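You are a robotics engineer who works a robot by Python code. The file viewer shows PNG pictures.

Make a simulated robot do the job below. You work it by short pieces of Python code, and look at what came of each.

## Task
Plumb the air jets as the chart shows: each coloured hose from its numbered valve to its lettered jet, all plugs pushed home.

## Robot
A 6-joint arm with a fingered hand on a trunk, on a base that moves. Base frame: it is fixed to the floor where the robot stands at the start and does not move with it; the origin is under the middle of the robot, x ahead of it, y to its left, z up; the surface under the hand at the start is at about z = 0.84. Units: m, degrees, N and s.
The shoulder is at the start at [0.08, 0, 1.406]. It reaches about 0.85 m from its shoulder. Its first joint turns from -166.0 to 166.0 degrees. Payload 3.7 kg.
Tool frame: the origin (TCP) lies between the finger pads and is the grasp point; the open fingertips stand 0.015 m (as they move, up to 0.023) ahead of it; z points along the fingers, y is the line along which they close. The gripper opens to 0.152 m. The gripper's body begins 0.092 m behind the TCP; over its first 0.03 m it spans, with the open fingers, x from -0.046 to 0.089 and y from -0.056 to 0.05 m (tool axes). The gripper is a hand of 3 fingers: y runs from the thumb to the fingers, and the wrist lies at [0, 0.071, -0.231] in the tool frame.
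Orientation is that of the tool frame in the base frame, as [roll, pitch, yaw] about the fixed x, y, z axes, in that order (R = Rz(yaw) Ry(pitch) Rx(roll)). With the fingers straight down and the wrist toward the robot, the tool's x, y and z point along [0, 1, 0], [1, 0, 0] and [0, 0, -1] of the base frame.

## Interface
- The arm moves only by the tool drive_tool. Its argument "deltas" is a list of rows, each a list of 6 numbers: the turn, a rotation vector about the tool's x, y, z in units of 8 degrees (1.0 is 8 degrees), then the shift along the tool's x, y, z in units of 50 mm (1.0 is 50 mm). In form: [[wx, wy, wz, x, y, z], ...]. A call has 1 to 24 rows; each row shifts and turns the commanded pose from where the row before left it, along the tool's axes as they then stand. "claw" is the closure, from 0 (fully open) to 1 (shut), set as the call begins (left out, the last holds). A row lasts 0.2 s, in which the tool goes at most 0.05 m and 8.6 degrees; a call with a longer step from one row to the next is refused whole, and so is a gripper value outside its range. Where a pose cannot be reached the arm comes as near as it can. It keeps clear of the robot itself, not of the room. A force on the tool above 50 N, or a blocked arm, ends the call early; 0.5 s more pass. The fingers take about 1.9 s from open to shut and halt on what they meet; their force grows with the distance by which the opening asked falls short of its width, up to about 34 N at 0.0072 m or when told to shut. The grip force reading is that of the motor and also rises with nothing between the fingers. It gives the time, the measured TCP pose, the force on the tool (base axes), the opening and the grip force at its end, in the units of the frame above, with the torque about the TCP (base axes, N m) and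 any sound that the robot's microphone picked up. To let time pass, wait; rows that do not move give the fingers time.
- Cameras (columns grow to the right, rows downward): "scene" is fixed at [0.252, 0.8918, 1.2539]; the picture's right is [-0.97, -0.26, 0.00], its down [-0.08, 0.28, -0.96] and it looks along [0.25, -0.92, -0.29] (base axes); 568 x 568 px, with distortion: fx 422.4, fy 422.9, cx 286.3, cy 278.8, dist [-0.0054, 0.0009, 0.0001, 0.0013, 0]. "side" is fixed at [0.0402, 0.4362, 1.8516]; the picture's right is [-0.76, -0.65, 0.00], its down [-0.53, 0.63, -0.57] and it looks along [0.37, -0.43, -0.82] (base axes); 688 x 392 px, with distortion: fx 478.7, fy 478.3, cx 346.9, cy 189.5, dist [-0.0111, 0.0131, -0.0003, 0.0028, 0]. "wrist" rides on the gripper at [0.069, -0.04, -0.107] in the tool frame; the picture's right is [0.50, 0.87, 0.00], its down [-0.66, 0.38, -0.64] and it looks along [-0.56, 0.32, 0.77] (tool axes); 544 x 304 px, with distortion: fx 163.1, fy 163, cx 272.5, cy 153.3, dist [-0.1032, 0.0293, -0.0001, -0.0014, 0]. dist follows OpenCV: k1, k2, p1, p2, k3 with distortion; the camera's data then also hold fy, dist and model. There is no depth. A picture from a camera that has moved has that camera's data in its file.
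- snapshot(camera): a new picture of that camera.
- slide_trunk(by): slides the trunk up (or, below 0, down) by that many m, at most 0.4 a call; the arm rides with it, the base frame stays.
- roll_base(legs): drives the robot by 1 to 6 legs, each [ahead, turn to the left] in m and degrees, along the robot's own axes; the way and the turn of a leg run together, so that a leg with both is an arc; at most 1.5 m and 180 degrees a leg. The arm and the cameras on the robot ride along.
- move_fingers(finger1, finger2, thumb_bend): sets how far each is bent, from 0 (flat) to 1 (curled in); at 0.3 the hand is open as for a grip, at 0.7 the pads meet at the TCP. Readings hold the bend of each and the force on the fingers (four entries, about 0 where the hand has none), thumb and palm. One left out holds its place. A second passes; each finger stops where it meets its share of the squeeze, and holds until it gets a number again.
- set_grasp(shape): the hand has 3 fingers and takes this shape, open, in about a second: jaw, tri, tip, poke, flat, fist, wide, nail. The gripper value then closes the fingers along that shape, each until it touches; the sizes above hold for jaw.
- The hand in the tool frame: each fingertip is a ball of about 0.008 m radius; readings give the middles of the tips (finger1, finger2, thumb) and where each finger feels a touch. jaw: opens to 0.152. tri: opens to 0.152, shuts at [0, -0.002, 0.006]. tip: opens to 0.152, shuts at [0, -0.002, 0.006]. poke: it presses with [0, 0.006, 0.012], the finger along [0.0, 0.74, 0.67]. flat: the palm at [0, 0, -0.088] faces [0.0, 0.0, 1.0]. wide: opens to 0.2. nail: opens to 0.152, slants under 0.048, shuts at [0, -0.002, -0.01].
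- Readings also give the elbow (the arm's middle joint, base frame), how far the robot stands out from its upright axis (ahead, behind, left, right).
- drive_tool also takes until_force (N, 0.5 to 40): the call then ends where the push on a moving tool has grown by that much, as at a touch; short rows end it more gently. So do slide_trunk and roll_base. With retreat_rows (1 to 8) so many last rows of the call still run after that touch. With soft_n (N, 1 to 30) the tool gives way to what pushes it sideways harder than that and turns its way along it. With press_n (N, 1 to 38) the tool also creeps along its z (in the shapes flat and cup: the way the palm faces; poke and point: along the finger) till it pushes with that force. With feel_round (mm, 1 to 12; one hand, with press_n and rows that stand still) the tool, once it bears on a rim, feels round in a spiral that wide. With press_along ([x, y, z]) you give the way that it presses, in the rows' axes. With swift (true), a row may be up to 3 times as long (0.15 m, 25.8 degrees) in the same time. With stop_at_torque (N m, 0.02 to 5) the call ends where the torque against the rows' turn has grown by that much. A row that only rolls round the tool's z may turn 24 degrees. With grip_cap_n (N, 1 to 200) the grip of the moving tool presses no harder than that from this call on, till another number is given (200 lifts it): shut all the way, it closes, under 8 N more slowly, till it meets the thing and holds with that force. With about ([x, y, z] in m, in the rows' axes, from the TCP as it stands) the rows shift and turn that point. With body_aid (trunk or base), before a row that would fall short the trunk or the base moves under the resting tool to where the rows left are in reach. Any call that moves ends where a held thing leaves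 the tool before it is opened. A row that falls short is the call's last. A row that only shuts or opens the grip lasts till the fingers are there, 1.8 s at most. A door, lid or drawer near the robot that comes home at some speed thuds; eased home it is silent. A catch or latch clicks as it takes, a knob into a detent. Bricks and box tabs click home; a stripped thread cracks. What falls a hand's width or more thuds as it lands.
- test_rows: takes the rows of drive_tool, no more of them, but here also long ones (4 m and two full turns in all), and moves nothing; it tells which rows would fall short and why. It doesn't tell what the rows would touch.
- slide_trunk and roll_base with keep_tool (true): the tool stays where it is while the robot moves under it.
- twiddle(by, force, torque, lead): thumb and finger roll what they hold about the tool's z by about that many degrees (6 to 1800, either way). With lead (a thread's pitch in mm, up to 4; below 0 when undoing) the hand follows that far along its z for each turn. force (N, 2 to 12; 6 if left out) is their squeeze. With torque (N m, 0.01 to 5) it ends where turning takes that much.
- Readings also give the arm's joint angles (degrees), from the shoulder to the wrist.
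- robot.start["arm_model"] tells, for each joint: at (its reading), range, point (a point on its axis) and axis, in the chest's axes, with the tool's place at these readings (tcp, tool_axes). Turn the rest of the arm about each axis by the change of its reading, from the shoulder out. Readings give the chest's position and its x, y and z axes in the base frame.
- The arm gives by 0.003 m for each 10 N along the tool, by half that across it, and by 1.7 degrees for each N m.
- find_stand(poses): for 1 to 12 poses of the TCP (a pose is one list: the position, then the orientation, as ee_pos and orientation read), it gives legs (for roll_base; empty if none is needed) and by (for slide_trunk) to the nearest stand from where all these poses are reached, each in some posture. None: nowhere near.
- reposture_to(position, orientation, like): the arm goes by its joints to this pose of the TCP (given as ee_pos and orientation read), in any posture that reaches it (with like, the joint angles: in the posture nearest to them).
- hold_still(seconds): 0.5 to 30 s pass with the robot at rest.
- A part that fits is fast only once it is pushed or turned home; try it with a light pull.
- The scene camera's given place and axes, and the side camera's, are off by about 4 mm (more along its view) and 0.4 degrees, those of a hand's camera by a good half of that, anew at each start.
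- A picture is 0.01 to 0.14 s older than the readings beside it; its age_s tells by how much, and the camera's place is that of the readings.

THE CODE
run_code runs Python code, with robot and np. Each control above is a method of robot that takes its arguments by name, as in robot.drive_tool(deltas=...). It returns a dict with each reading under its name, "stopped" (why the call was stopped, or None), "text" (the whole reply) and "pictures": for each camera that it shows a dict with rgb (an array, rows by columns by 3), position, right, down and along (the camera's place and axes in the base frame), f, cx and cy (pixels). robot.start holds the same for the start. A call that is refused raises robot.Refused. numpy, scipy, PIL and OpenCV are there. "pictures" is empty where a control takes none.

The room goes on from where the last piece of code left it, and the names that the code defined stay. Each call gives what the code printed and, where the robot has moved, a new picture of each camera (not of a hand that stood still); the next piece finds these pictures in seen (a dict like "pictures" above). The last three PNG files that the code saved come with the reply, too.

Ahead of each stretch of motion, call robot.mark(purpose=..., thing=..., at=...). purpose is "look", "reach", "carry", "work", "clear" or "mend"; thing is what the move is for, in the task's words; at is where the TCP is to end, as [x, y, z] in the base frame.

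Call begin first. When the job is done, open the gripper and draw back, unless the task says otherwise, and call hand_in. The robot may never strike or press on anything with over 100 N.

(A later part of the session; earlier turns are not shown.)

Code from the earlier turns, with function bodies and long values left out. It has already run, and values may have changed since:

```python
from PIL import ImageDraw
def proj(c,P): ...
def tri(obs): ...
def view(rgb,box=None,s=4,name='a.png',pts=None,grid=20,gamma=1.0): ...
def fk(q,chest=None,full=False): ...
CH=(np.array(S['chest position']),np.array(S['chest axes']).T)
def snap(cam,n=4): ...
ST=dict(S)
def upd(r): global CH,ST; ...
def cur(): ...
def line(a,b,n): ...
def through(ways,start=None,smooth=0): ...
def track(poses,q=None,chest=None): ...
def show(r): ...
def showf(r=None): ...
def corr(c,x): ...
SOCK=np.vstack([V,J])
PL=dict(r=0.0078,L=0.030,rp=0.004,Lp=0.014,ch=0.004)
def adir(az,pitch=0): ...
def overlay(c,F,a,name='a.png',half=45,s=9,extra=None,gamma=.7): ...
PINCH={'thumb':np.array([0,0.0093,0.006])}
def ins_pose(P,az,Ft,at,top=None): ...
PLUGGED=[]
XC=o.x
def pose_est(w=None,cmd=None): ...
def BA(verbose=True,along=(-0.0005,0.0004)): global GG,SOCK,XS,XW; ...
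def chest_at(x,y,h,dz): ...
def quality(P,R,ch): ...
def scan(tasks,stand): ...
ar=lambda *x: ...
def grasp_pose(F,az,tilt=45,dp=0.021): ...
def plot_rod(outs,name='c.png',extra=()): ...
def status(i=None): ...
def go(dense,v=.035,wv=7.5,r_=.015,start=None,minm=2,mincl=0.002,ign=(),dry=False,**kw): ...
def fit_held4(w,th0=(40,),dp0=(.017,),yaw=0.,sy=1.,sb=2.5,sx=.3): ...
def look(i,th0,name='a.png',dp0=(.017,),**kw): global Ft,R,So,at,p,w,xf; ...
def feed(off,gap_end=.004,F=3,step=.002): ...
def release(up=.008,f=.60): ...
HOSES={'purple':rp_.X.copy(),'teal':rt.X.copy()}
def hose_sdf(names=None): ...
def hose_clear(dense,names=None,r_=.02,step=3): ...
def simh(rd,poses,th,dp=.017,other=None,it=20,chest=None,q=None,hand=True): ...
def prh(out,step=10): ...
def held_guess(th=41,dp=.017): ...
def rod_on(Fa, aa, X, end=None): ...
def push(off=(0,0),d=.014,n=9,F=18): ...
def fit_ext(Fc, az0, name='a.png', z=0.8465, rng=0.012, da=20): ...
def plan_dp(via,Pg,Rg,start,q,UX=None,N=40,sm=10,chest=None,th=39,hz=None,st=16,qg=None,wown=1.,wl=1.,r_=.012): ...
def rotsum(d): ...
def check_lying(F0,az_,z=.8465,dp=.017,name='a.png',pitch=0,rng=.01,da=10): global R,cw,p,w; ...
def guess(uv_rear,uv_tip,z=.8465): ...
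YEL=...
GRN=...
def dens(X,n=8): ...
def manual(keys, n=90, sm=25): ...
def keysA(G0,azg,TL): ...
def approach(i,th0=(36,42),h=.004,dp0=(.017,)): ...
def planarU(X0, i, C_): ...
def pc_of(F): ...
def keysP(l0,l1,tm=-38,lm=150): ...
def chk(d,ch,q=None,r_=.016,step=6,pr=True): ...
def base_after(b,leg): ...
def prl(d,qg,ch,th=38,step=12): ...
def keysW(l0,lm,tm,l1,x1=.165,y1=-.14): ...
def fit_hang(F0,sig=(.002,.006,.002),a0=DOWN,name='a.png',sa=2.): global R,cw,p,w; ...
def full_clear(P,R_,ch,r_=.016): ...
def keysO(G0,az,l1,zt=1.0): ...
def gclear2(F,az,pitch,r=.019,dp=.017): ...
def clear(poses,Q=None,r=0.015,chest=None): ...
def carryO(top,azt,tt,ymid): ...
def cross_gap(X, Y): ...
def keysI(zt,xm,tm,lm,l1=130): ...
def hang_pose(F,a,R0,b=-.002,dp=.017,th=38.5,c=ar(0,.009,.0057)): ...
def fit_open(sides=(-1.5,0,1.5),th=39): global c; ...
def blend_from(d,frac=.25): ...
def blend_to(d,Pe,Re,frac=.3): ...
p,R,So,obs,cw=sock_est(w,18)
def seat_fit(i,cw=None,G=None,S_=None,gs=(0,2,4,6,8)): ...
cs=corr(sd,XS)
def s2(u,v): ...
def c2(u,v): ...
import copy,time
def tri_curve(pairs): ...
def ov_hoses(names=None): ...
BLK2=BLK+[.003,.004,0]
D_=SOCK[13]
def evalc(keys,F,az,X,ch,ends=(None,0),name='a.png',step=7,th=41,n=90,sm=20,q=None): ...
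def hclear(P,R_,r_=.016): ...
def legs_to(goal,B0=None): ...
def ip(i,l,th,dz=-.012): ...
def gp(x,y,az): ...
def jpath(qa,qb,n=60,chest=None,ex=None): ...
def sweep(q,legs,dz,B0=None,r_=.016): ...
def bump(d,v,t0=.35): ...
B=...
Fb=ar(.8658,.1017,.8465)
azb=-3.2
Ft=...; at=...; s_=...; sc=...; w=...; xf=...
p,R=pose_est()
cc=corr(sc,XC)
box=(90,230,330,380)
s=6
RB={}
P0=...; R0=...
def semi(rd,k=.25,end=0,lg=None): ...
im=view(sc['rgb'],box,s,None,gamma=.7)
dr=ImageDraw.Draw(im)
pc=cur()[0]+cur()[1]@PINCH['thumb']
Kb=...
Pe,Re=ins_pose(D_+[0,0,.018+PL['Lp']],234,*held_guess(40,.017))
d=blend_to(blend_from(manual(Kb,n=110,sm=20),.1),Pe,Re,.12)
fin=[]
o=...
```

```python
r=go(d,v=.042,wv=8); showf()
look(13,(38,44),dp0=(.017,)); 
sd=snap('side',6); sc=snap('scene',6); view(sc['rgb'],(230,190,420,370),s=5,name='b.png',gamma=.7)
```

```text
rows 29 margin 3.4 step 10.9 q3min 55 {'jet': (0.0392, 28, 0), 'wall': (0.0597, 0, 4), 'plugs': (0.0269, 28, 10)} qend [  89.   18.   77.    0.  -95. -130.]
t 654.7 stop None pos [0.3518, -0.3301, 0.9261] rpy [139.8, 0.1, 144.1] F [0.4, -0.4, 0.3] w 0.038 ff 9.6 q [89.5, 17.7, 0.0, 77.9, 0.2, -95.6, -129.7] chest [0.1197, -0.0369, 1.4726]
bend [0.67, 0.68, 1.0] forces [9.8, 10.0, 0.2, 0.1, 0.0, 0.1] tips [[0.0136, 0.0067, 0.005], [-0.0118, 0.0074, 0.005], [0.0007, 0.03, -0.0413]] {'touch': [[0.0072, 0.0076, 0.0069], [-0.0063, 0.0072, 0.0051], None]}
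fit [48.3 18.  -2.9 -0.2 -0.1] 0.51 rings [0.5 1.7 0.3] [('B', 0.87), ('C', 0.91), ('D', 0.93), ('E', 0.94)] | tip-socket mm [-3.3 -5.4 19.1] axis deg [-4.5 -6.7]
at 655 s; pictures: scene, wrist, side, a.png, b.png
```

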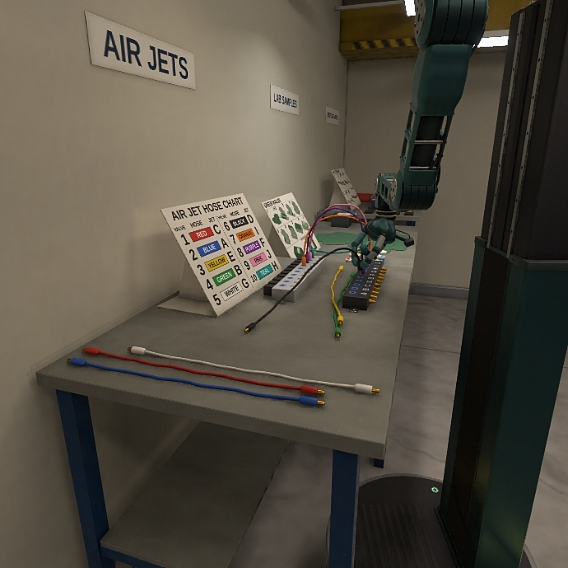

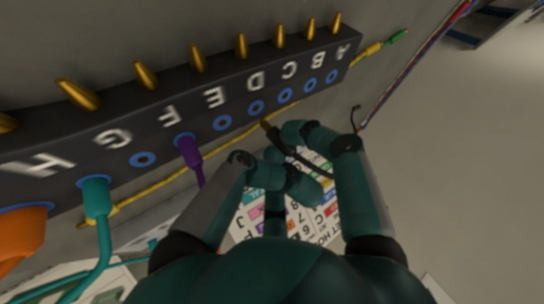

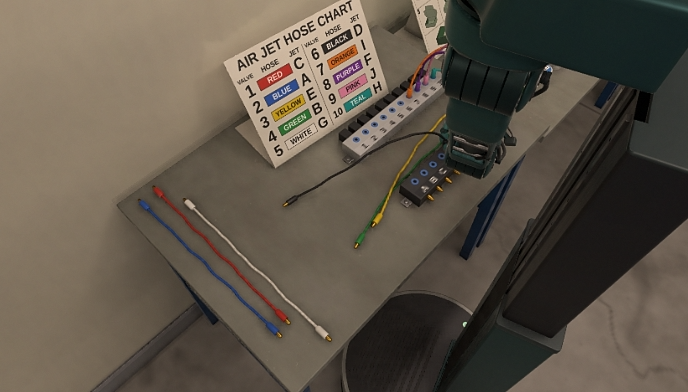

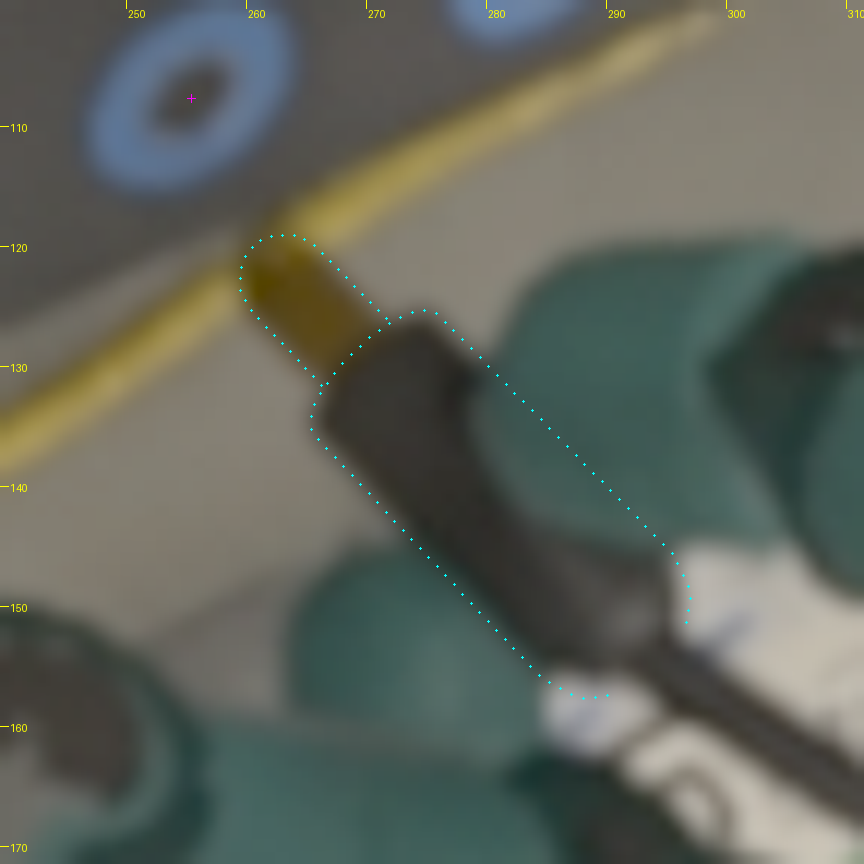

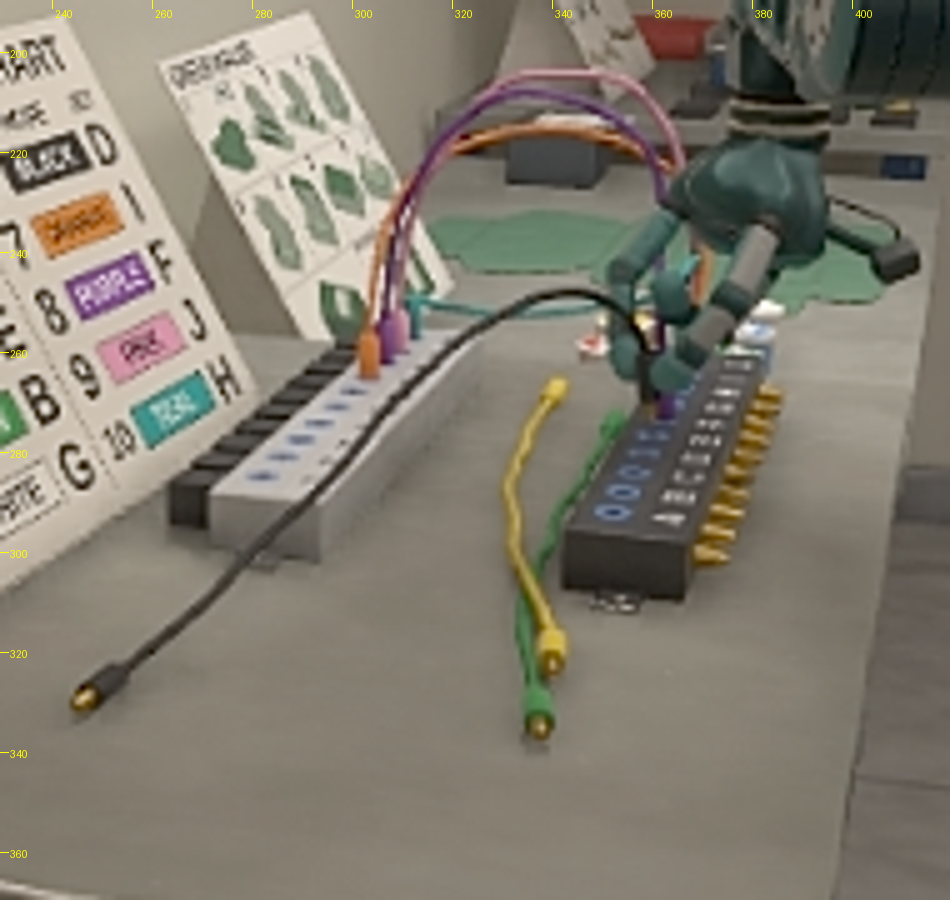

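```python
approach(13,(44,50),dp0=(.018,))
pp,RR=cur(); print(quality(pp-[0,0,.029],RR,CH)[:2],hclear(pp-[0,0,.02],RR))
```

```text
t 655.8 stop None pos [0.3534, -0.3276, 0.9077] rpy [131.9, -0.1, 143.8] F [0.1, -0.6, -0.3] w 0.038 ff 9.5 q [92.4, 22.2, 0.0, 63.6, 5.9, -91.3, -132.4] chest [0.1194, -0.0372, 1.4726]
bend [0.67, 0.68, 1.0] forces [9.7, 10.0, 0.0, 0.0, 0.0, 0.0] tips [[0.0136, 0.0067, 0.005], [-0.0118, 0.0074, 0.005], [0.0007, 0.03, -0.0413]] {'touch': [[0.0072, 0.0075, 0.0071], [-0.0062, 0.0073, 0.0058], None]}
fit [46.3 17.5 -2.3 -0.6 -0.1] 0.5 rings [ 0.1  1.9 -0.3] [('B', 0.78), ('C', 0.85), ('D', 0.81), ('E', 0.92)] | tip-socket mm [ 1.5 -0.9  3.2] axis deg [1.4 1.1]
(np.float64(31.596424901963246), array([  92.4482,   23.9089,   53.9209,    5.9456,  -83.4036, -133.302 ])) (-0.002, 23, {'jet': 0.005})
at 657 s; pictures: scene, wrist, side, a.png, b.png
```

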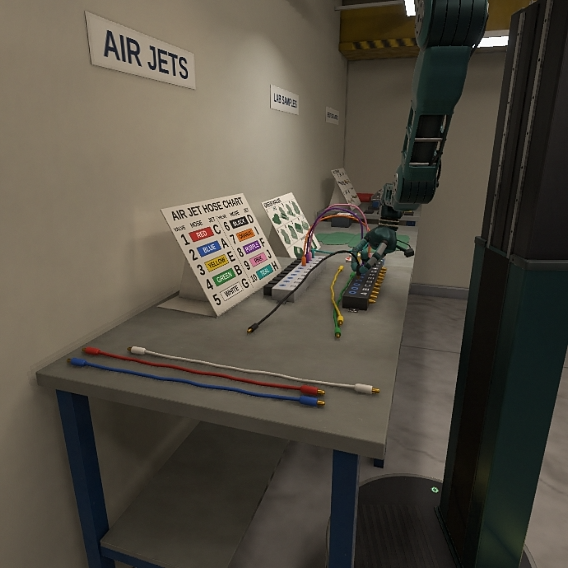

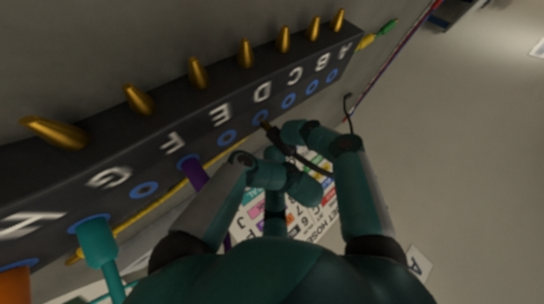

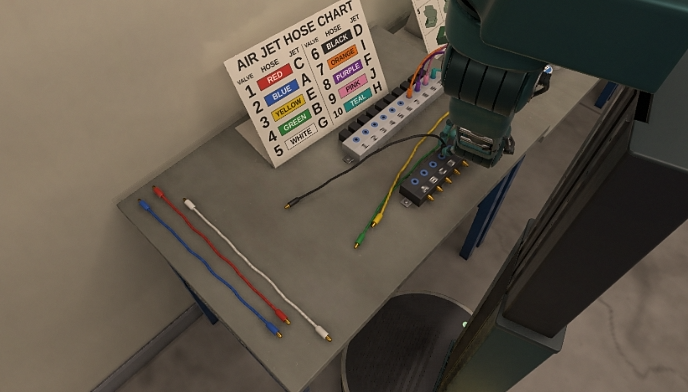

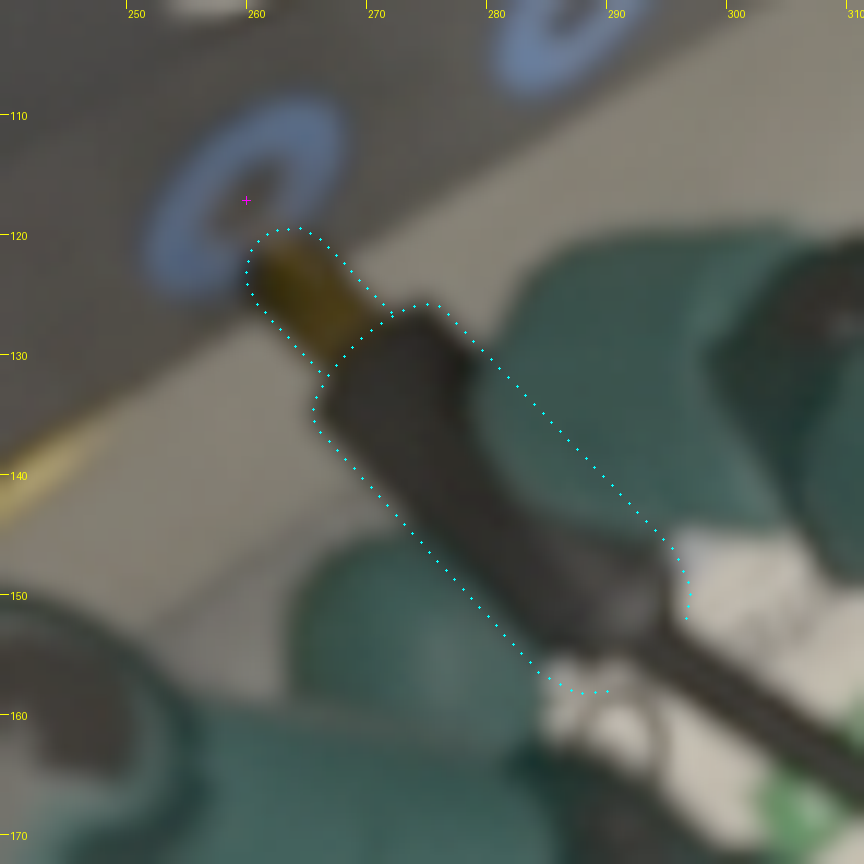

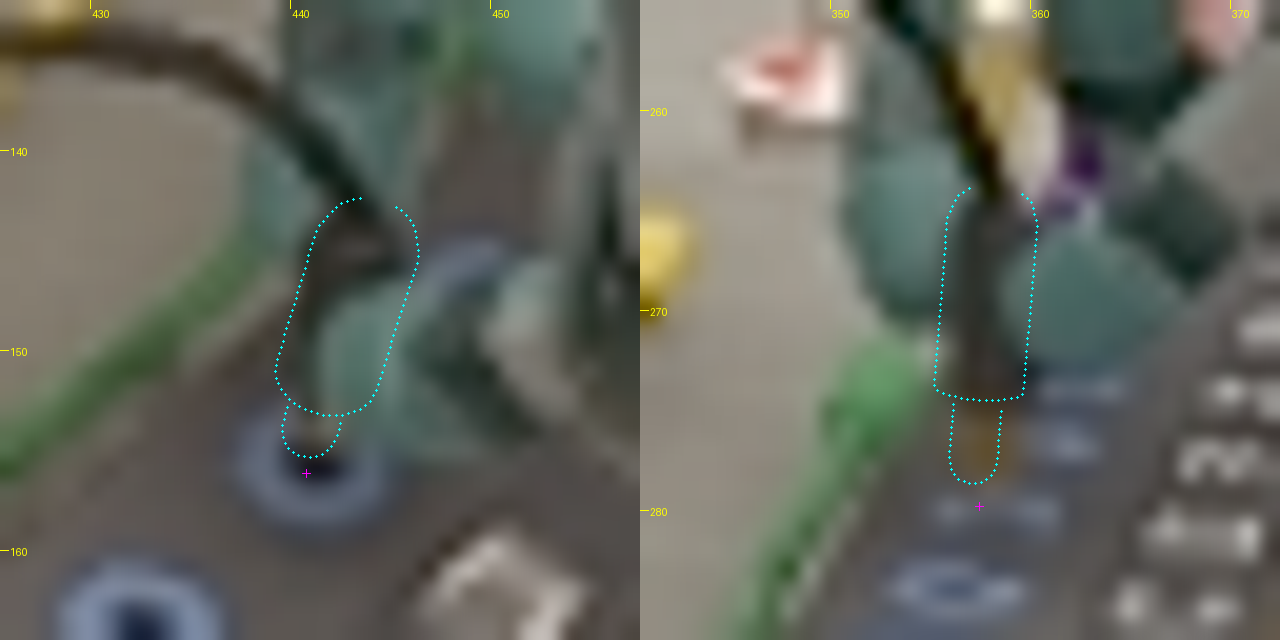

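```python
robot.mark(purpose='work',thing='push the black plug home in jet D',at=[float(v) for v in cur()[0]-[0,0,.018]])
r=feed((.0012,-.0005)); showf()
gap=(pose_est()[0]+pose_est()[1]@Ft-So)[2]; print(gap)
w=snap('wrist',6); view(w['rgb'],(235,95,325,185),s=9,name='a.png',grid=10,gamma=.55)
```

```text
t 659.4 stop stopped in row 8: the force on the tool changed by as much as was asked; the commanded pose now lies on the row's line, as far along as the tool got F [0.1, 0.2, -1.3] T [-0.01, 0.02, 0.0] ff [9.6, 10.0, 0.0] heard None | front gap [-0.7  0.  10. ] touch [-1.6 -1.1 27.1] tipsx [ 13.6 -11.1]
bend [0.67, 0.68, 1.0] forces [9.6, 10.0, 0.0, 0.1, 0.0, 0.1] tips [[0.0136, 0.0067, 0.005], [-0.0111, 0.0062, 0.0048], [0.0007, 0.0291, -0.0406]] {'touch': [[0.0069, 0.0084, 0.0064], [-0.0066, 0.0068, 0.0062], None]}
0.010045028283053647
at 660 s; pictures: scene, wrist, side, a.png
```

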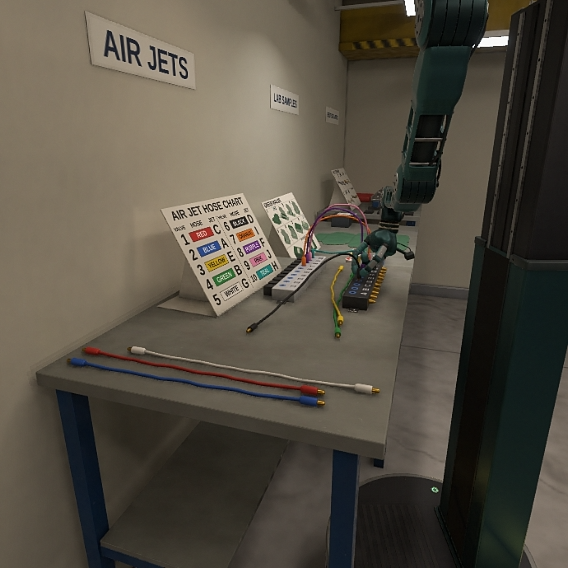

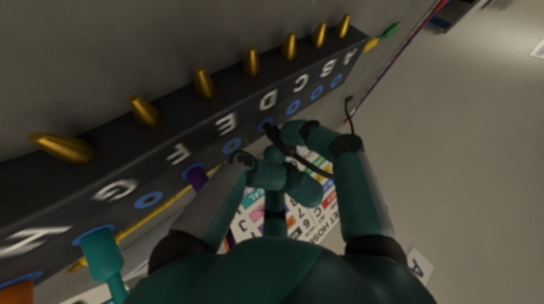

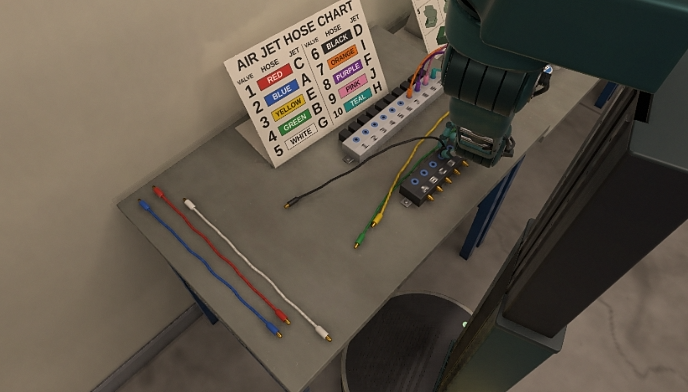

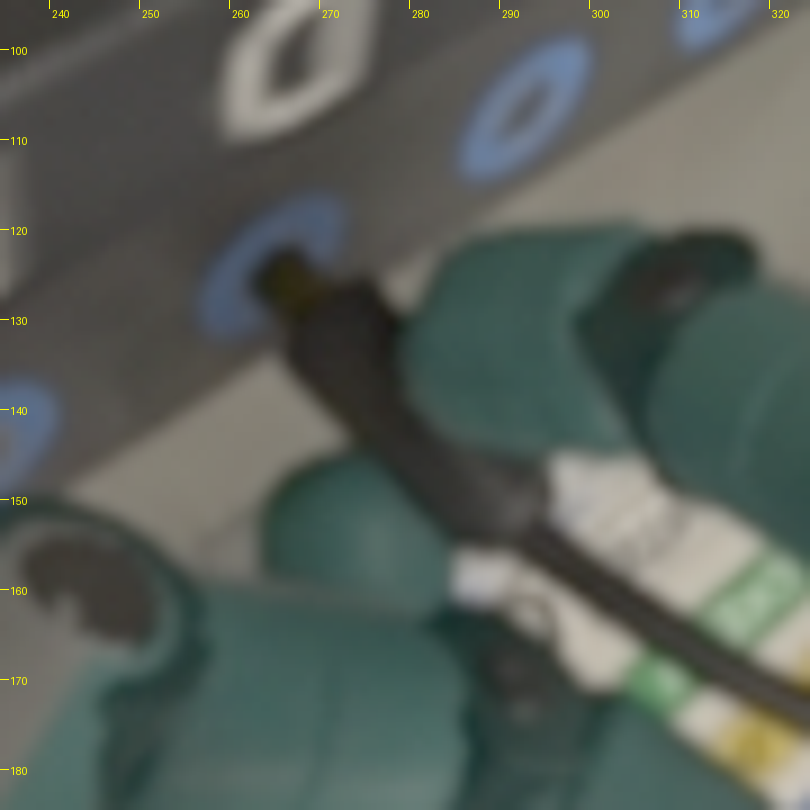

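```python
def home(d1=.007,d2=.013,F2=16):
    r=push((0,0),d1,4,10)
    if r.get('heard'): return r
    r=upd(robot.move_fingers(finger1=1,finger2=1)); status()
    if r.get('heard'): return r
    if ST['fingertips'][0][0]-ST['fingertips'][1][0]<.019: print('lost'); return r
    F=np.array(ST['force']); off=np.clip(-F[:2]*.0003,-.001,.001)
    return push(off,d2,7,F2)
r=home(); showf()
w=snap('wrist',6); view(w['rgb'],(235,95,325,185),s=9,name='a.png',grid=10,gamma=.55)
```

```text
t 661.1 stop None F [-0.4, 0.2, 7.2] T [0.06, -0.02, 0.03] ff [10.1, 9.6, 0.0] heard None | front gap [0.  0.3 5.9] touch [-1.6 -1.1 23.1] tipsx [ 13.6 -11.1]
t 661.9 stop None F [0.3, 0.4, 6.3] T [0.07, -0.04, 0.0] ff [15.0, 14.7, 0.0] heard None | front gap [0.5 0.4 5.6] touch [-2.2 -1.1 23.1] tipsx [13.6 -9.7]
t 663.9 stop None F [-0.1, -1.4, 13.2] T [0.11, -0.1, -0.05] ff [14.8, 15.4, 0.1] heard snap | front gap [-0.9 -1.3 -5.5] touch [-2.  -1.6 11.3] tipsx [13.3 -9.7]
bend [0.68, 0.7, 1.0] forces [14.8, 15.4, 0.1, 0.0, 0.0, 0.0] tips [[0.0133, 0.0071, 0.0033], [-0.0097, 0.006, 0.0037], [-0.0001, 0.0304, -0.0399]] {'touch': [[0.0069, 0.0079, 0.0052], [-0.0053, 0.008, 0.0088], None], 'heard': 'snap'}
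at 664 s; pictures: scene, wrist, side, a.png
```

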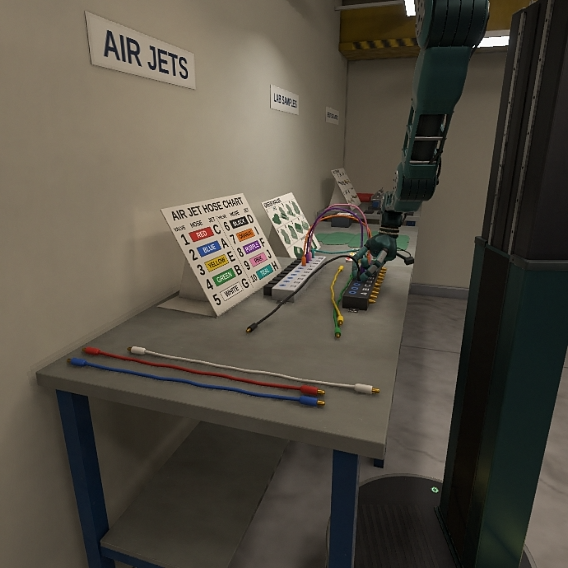

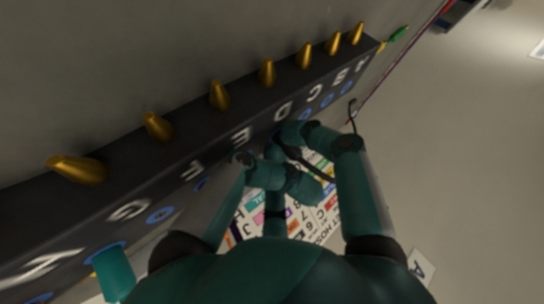

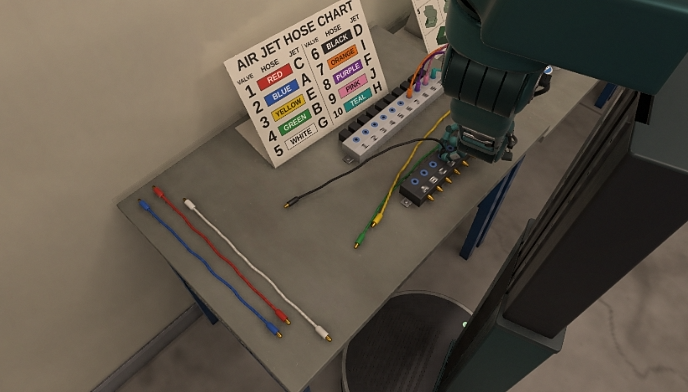

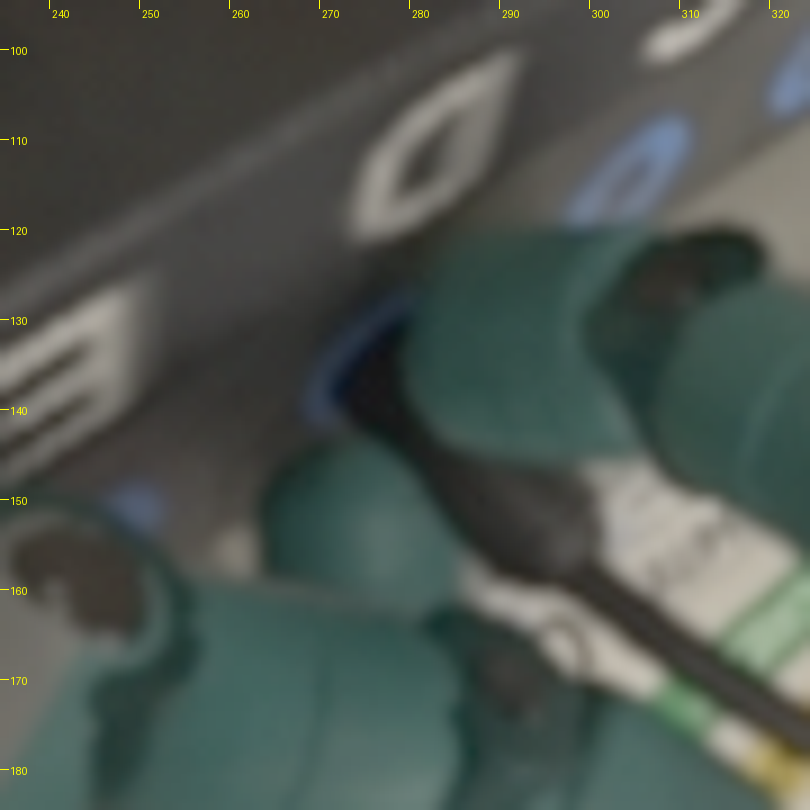

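```python
PLUGGED.append(13)
def fresh(n=8):
    global sd,sc,cs,cc
    sd=snap('side',n); sc=snap('scene',n); cs=corr(sd,XS); cc=corr(sc,XC); cc['cx']+=1
fresh()
view(sd['rgb'],(270,120,470,230),s=7,name='a.png',grid=10,gamma=.7); view(sc['rgb'],(230,240,380,345),s=8,name='b.png',grid=10,gamma=.7)
```

```text
at 664 s; pictures: a.png, b.png
```

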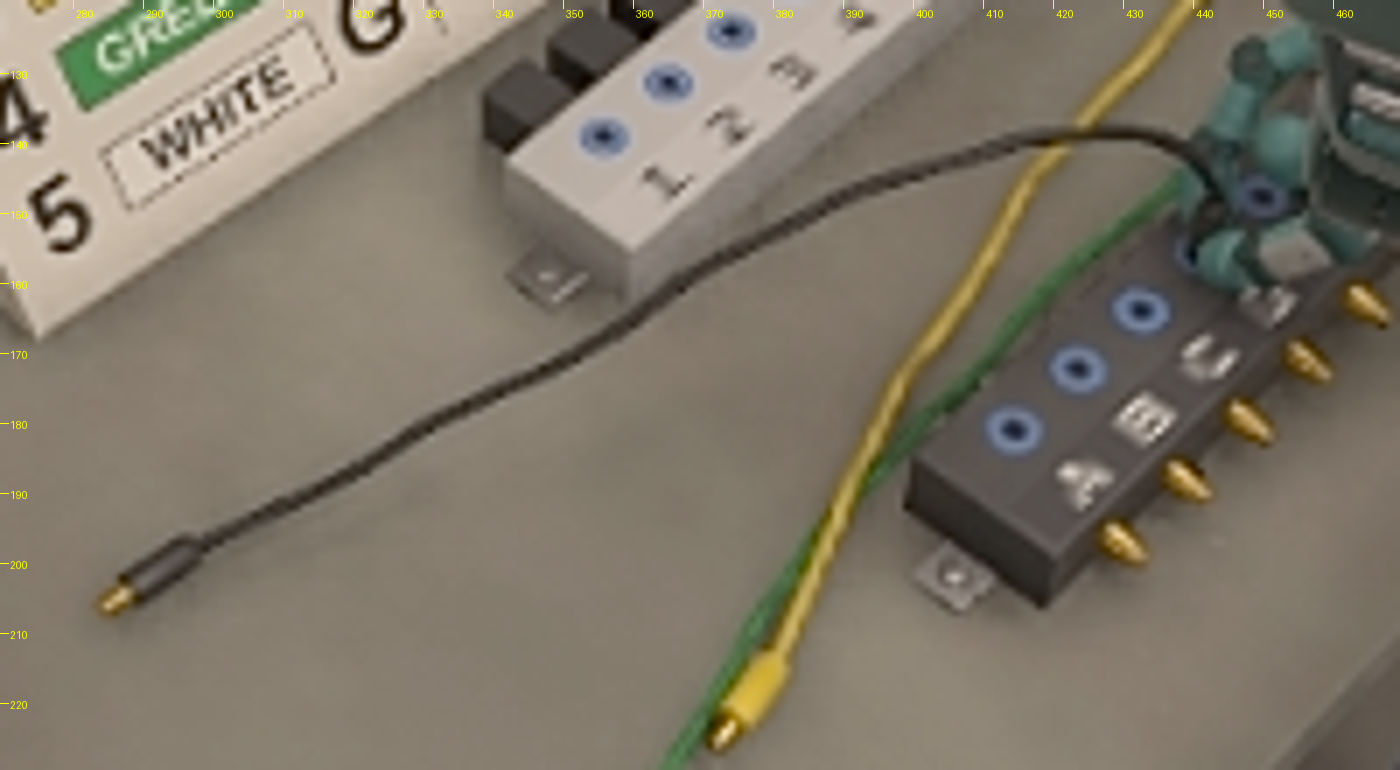

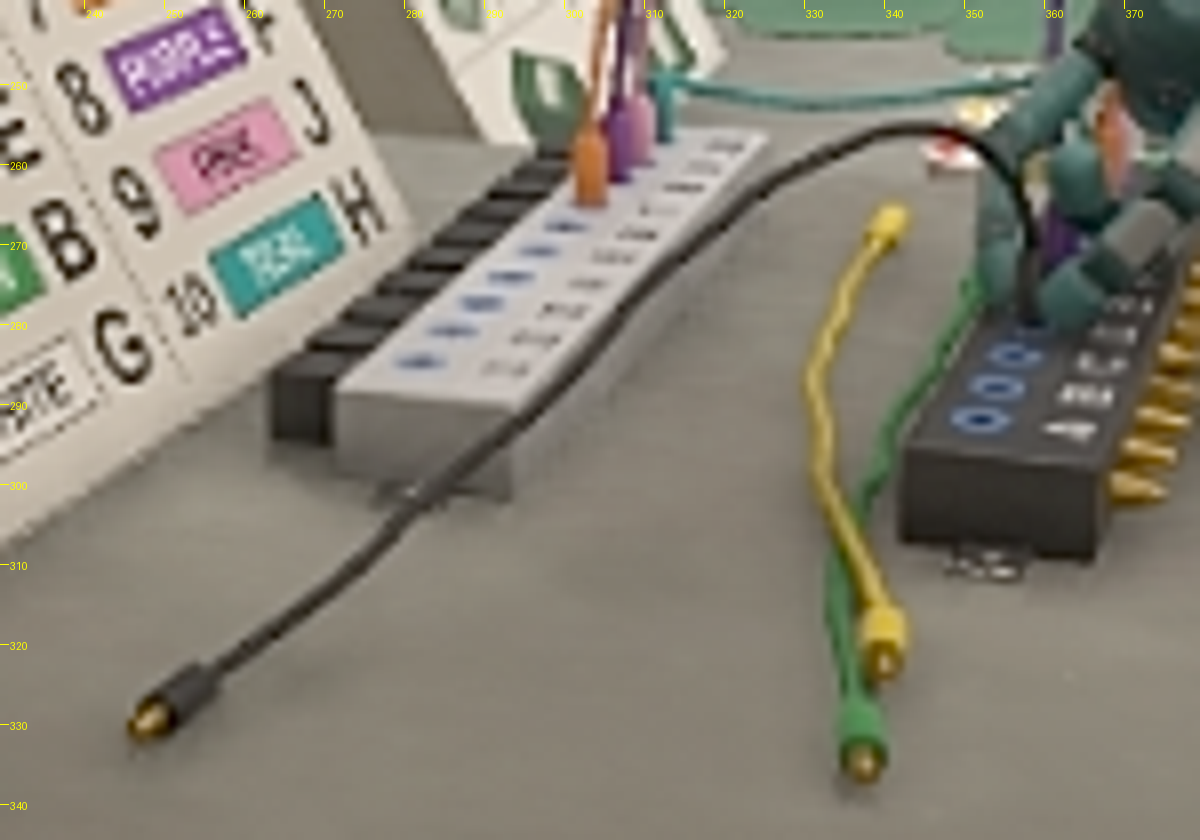

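```python
def px(box,s): return lambda u,v:(box[0]+u/s-.5,box[1]+v/s-.5)
def curve3(A,Bq,c1=None,c2_=None):
    # A: side-camera points, Bq: scene-camera polyline, both in the same order along the hose
    c1=c1 or cs; c2_=c2_ or cc; Bd=dens(np.array(Bq,float),12); out=[]; j0=0
    for a in A:
        rs=[tri([(c1,a),(c2_,b)]) for b in Bd[j0:]]; e=[np.abs(r_[1]).sum() for r_ in rs]; j=int(np.argmin(e)); out.append(rs[j][0]); j0+=j
    return np.array(out)
fa=px((270,120),7); fb=px((230,240),8)
A=[fa(*u) for u in [(100,608),(205,545),(330,482),(460,410),(590,345),(720,262),(850,195),(980,152),(1100,133),(1180,150),(1215,200)]]
Bq=[fb(*u) for u in [(135,730),(215,675),(340,580),(430,495),(560,385),(650,280),(760,190),(860,142),(930,127),(1000,158),(1028,220),(1028,260)]]
X=curve3(A,Bq); print(np.round(X,3))
Fc,azc=guess(fa(205,545),fa(100,608)); Ftl,aztl=fit_ext(Fc,azc)
```

```text
[[ 0.573  0.042  0.846]
 [ 0.561  0.     0.85 ]
 [ 0.539 -0.042  0.864]
 [ 0.513 -0.084  0.886]
 [ 0.486 -0.122  0.909]
 [ 0.464 -0.164  0.933]
 [ 0.441 -0.206  0.949]
 [ 0.414 -0.243  0.959]
 [ 0.39  -0.28   0.954]
 [ 0.371 -0.307  0.936]
 [ 0.362 -0.328  0.896]]
[0.5694 0.0303 0.8465] 82.4 0.72
at 664 s; pictures: a.png
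```

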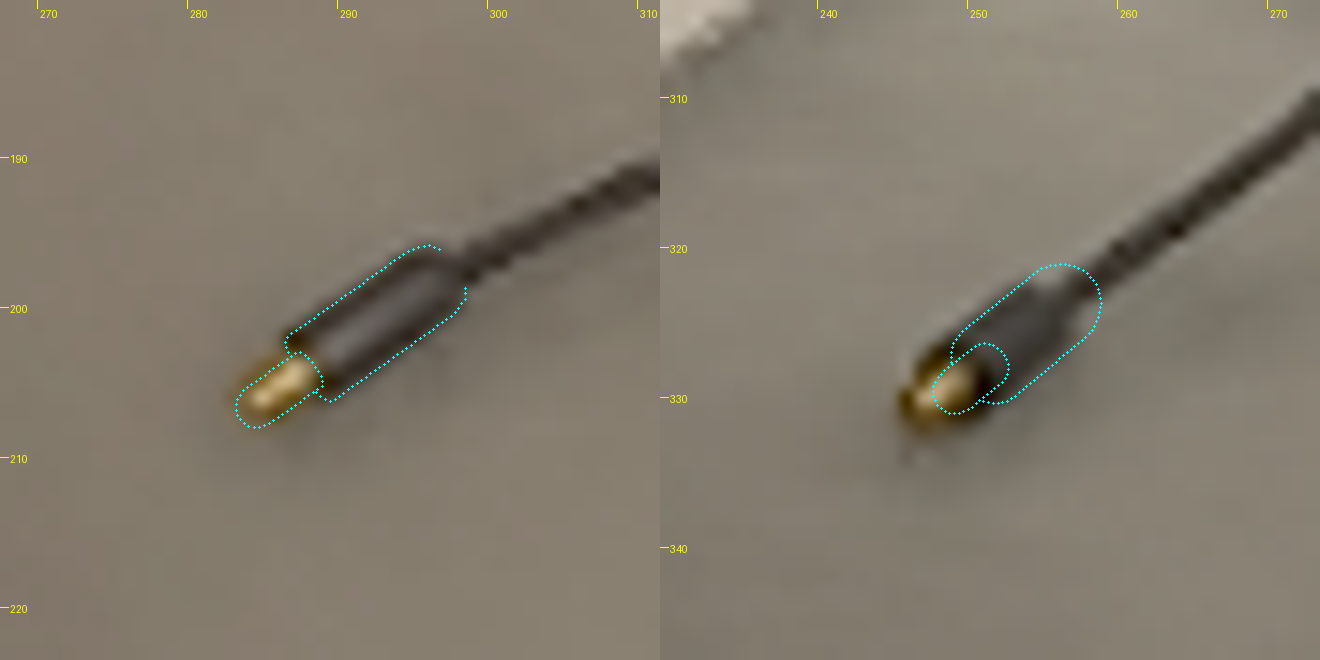

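```python
HOSES['black']=dens(np.vstack([X[1:-1],SOCK[13]+[0,0,.035],SOCK[13]]),3); hzf=hose_sdf()
Ftl=Ftl+[.002,.003,0]
def arm_hose(q,ch):
    pts=fk(q,ch,True)[2]; Fa=np.linspace(pts[2],pts[4],10); return round(float((hzf(Fa)-np.r_[.06,[.045]*9]).min()),3)
for az in (68,74,80):
    Pg,Rg=grasp_pose(Ftl,az,50,.017)
    for dz in (.068,.04,.01,-.02,-.05):
        ch=chest_at(*B,dz); m,q,_=quality(Pg,Rg,ch); print(az,dz,round(m),None if q is None else (np.round(q),arm_hose(q,ch)),hclear(Pg,Rg)[:2])
scan([('V6 %d'%l,)+ip(5,l,39) for l in (85,100,115)]+[('V6 h',)+ip(5,100,39,.07)],B)
```

```text
68 0.068 -99 None (-0.021, 39)
68 0.04 15 (array([ 45.,  19.,  35.,  85., -97.,  54.]), -0.018) (-0.021, 39)
68 0.01 17 (array([ 45.,  13.,  53.,  86., -98.,  66.]), -0.02) (-0.021, 39)
68 -0.02 16 (array([ 45.,   9.,  65.,  88., -99.,  74.]), -0.023) (-0.021, 39)
68 -0.05 16 (array([ 45.,   7.,  75.,  89., -99.,  82.]), -0.027) (-0.021, 39)
74 0.068 -99 None (-0.006, 25)
74 0.04 -99 None (-0.006, 25)
74 0.01 13 (array([  44.,   19.,   44.,   83., -102.,   62.]), -0.006) (-0.006, 25)
74 -0.02 12 (array([  44.,   15.,   58.,   86., -103.,   72.]), -0.011) (-0.006, 25)
74 -0.05 11 (array([  44.,   12.,   68.,   88., -104.,   80.]), -0.016) (-0.006, 25)
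80 0.068 -99 None (-0.002, 27)
80 0.04 -99 None (-0.002, 27)
80 0.01 9 (array([  43.,   27.,   29.,   79., -106.,   54.]), 0.015) (-0.002, 27)
80 -0.02 7 (array([  43.,   20.,   49.,   83., -108.,   68.]), 0.002) (-0.002, 27)
80 -0.05 6 (array([  43.,   17.,   61.,   86., -109.,   77.]), -0.007) (-0.002, 27)
  V6 85                  dz -0.08..+0.07 best 27 at +0.02 [ 52.  31.  56.   1. -88.  57.]
  V6 100                 dz -0.05..+0.07 best 28 at +0.07 [ 54.  29.  48.   1. -78.  40.]
  V6 115                 dz -0.05..+0.07 best 34 at +0.07 [ 57.  26.  54.   0. -81.  22.]
  V6 h                   dz +0.02..+0.07 best 16 at +0.07 [ 54.  26.  72.   1. -99.  40.]
at 664 s; pictures: none, as the robot has not moved
```

```python
r=release(.005,.645)
p,R=cur(); aztl=77
Pg,Rg=grasp_pose(Ftl,aztl,50,.017); DZT=.08
p1=p+[-.012,-.004,.022]; p2=p+[-.035,-.008,.045]
pre=through([(p1,R),(p2,R)],smooth=3); qs=track(pre)[-1]
qg=quality(Pg,Rg,chest_at(*B,.068-DZT))[1]; print(qg)
dd,Q=plan_dp([ar(.31,-.29,1.0),ar(.36,-.17,1.06),ar(.47,-.03,1.04)],Pg+[0,0,.028+DZT],Rg,(p2,R),qs,None,N=30,qg=qg,hz=hzf,r_=.018)
d=pre+dd[1:]; print(rotsum(d),hose_clear(d,r_=.018,step=8)); print(np.round(Q[::3]))
print(go(d,v=.045,wv=8.3,dry=True,r_=.018) is not None)
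```

```text
t 664.6 stop None F [-1.0, -1.7, 1.9] T [0.0, 0.0, -0.04] ff [15.1, 16.3, 0.1] heard None | front gap [-1.4 -2.  -4.1] touch [-3.  -2.1 12.8] tipsx [13.3 -9.7]
bend [0.64, 0.63, 1.0] forces [0.0, 0.0, 0.1, 0.0, 0.0, 0.0] tips [[0.0184, 0.0093, 0.0065], [-0.017, 0.0098, 0.0067], [-0.0001, 0.0298, -0.0413]] {}
[  43.4297   18.2257   50.0696   83.7483 -105.3278   67.4626]
dp cost 30.5
221.34768541055118 [(-0.002, 7), (0.007, 4), (0.029, 4), (0.043, 4), (0.063, 4), (0.073, 4), (0.079, 4), (0.09, 4), (0.101, 4), (0.112, 4), (0.115, 4), (0.115, 4), (0.115, 5), (0.114, 5), (0.117, 5), (0.122, 5), (0.12, 5), (0.112, 5), (0.105, 5), (0.098, 5), (0.083, 15), (0.083, 15)]
[[  97.   22.   69.    5.  -97. -137.]
 [ 107.    9.   95.   17. -106. -123.]
 [ 114.   -5.  113.   25. -108. -107.]
 [ 117.  -19.  127.   30. -107.  -89.]
 [ 116.  -31.  137.   32. -108.  -69.]
 [ 101.  -36.  139.   37. -108.  -40.]
 [  77.  -34.  139.   46. -108.   -2.]
 [  59.  -26.  135.   57. -108.   35.]
 [  51.  -13.  120.   70. -108.   61.]
 [  46.    3.   90.   81. -108.   75.]]
rows 29 margin 6.9 step 14.1 q3min 61 {'table': (0.0565, 0, 4), 'jet': (0.0212, 0, 4), 'plugs': (-0.0054, 0, 4), 'column': (0.029, 19, 16)} qend [  44.   15.   62.   86. -106.   77.]
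NOT DRIVEN {'plugs': (-0.0054, 0, 4)}
False
at 666 s; pictures: scene, wrist, side
```

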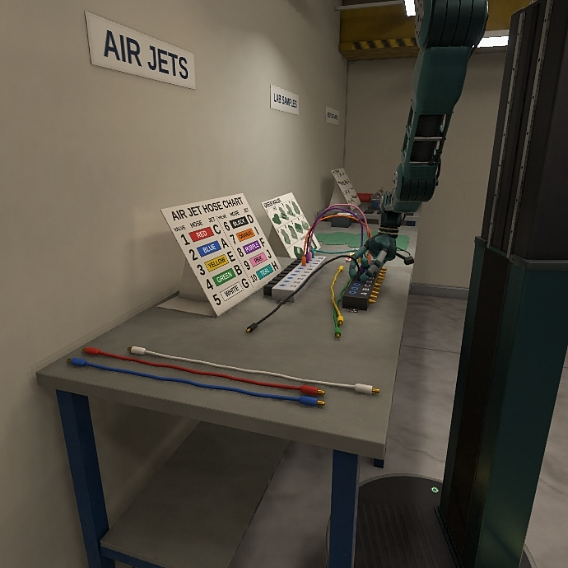

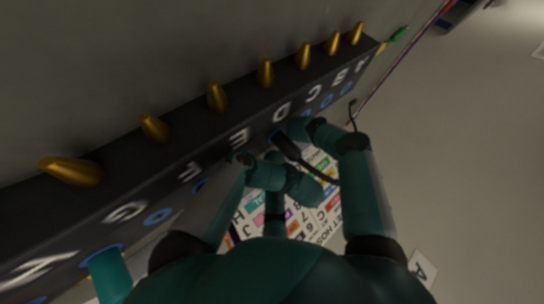

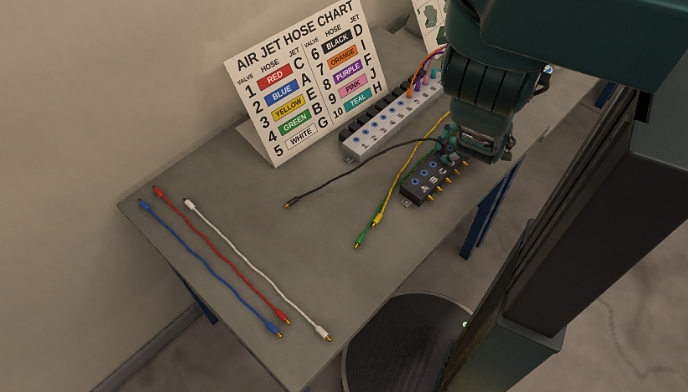

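```python
robot.mark(purpose='reach',thing='free plug of the black hose',at=[float(v) for v in Pg])
r=go(d,v=.045,wv=8.3,r_=.018,ign=('plugs',)); showf()
Ftl2,aztl2=check_lying(Ftl,78,rng=.008)
```

```text
rows 29 margin 6.9 step 14.1 q3min 61 {'table': (0.0565, 0, 4), 'jet': (0.0212, 0, 4), 'plugs': (-0.0054, 0, 4), 'column': (0.029, 19, 16)} qend [  44.   15.   62.   86. -106.   77.]
t 673.0 stop None pos [0.5656, 0.0169, 0.9679] rpy [-129.5, -0.1, -12.8] F [0.5, -0.2, 0.7] w 0.0378 ff 0.0 q [43.8, 14.9, 0.0, 62.7, 86.7, -106.8, 77.1] chest [0.1191, -0.0365, 1.4715]
bend [0.64, 0.64, 1.0] forces [0.0, 0.0, 0.0, 0.0, 0.0, 0.0] tips [[0.017, 0.0109, 0.0064], [-0.017, 0.0098, 0.0067], [0.0001, 0.0299, -0.0398]] {}
plug [0.5799 0.0358 0.8465] az 76.7 score 0.30 | hand az 77.3; tips behind front 24.2, side 8.7, above axis 109.9 mm
at 673 s; pictures: scene, wrist, side, a.png
```

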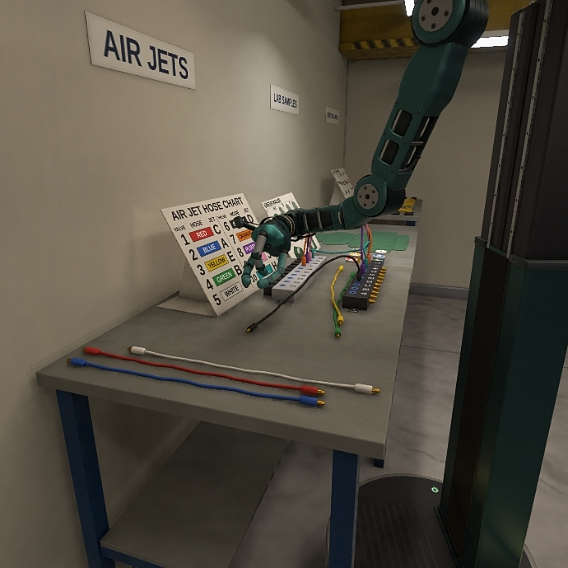

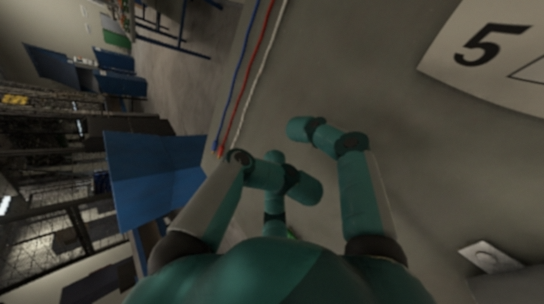

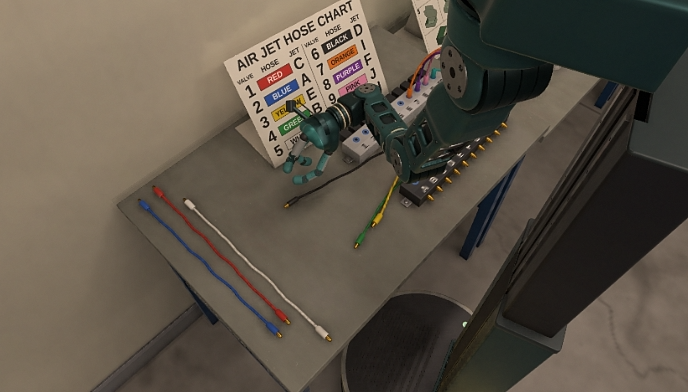

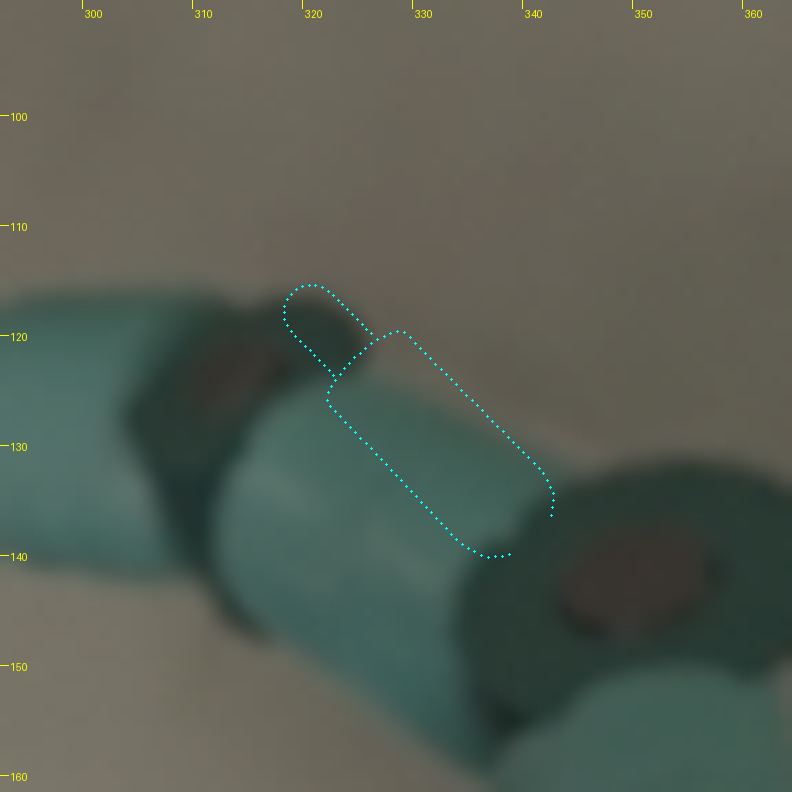

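```python
r=upd(robot.slide_trunk(by=-.088)); show(r)
Ftl2,aztl2=check_lying(Ftl,78,rng=.004,da=5)
```

```text
t 674.6 stop None pos [0.5644, 0.0169, 0.8825] rpy [-129.7, -0.2, -12.9] F [-0.5, 0.5, -0.5] w 0.0378 ff 0.0 q [43.8, 14.6, 0.0, 63.5, 86.7, -106.8, 77.5] chest [0.1174, -0.0373, 1.3824]
plug [0.5704 0.0375 0.8465] az 81.4 score 0.43 | hand az 77.4; tips behind front 23.6, side 1.9, above axis 22.4 mm
at 675 s; pictures: scene, wrist, side, a.png
```

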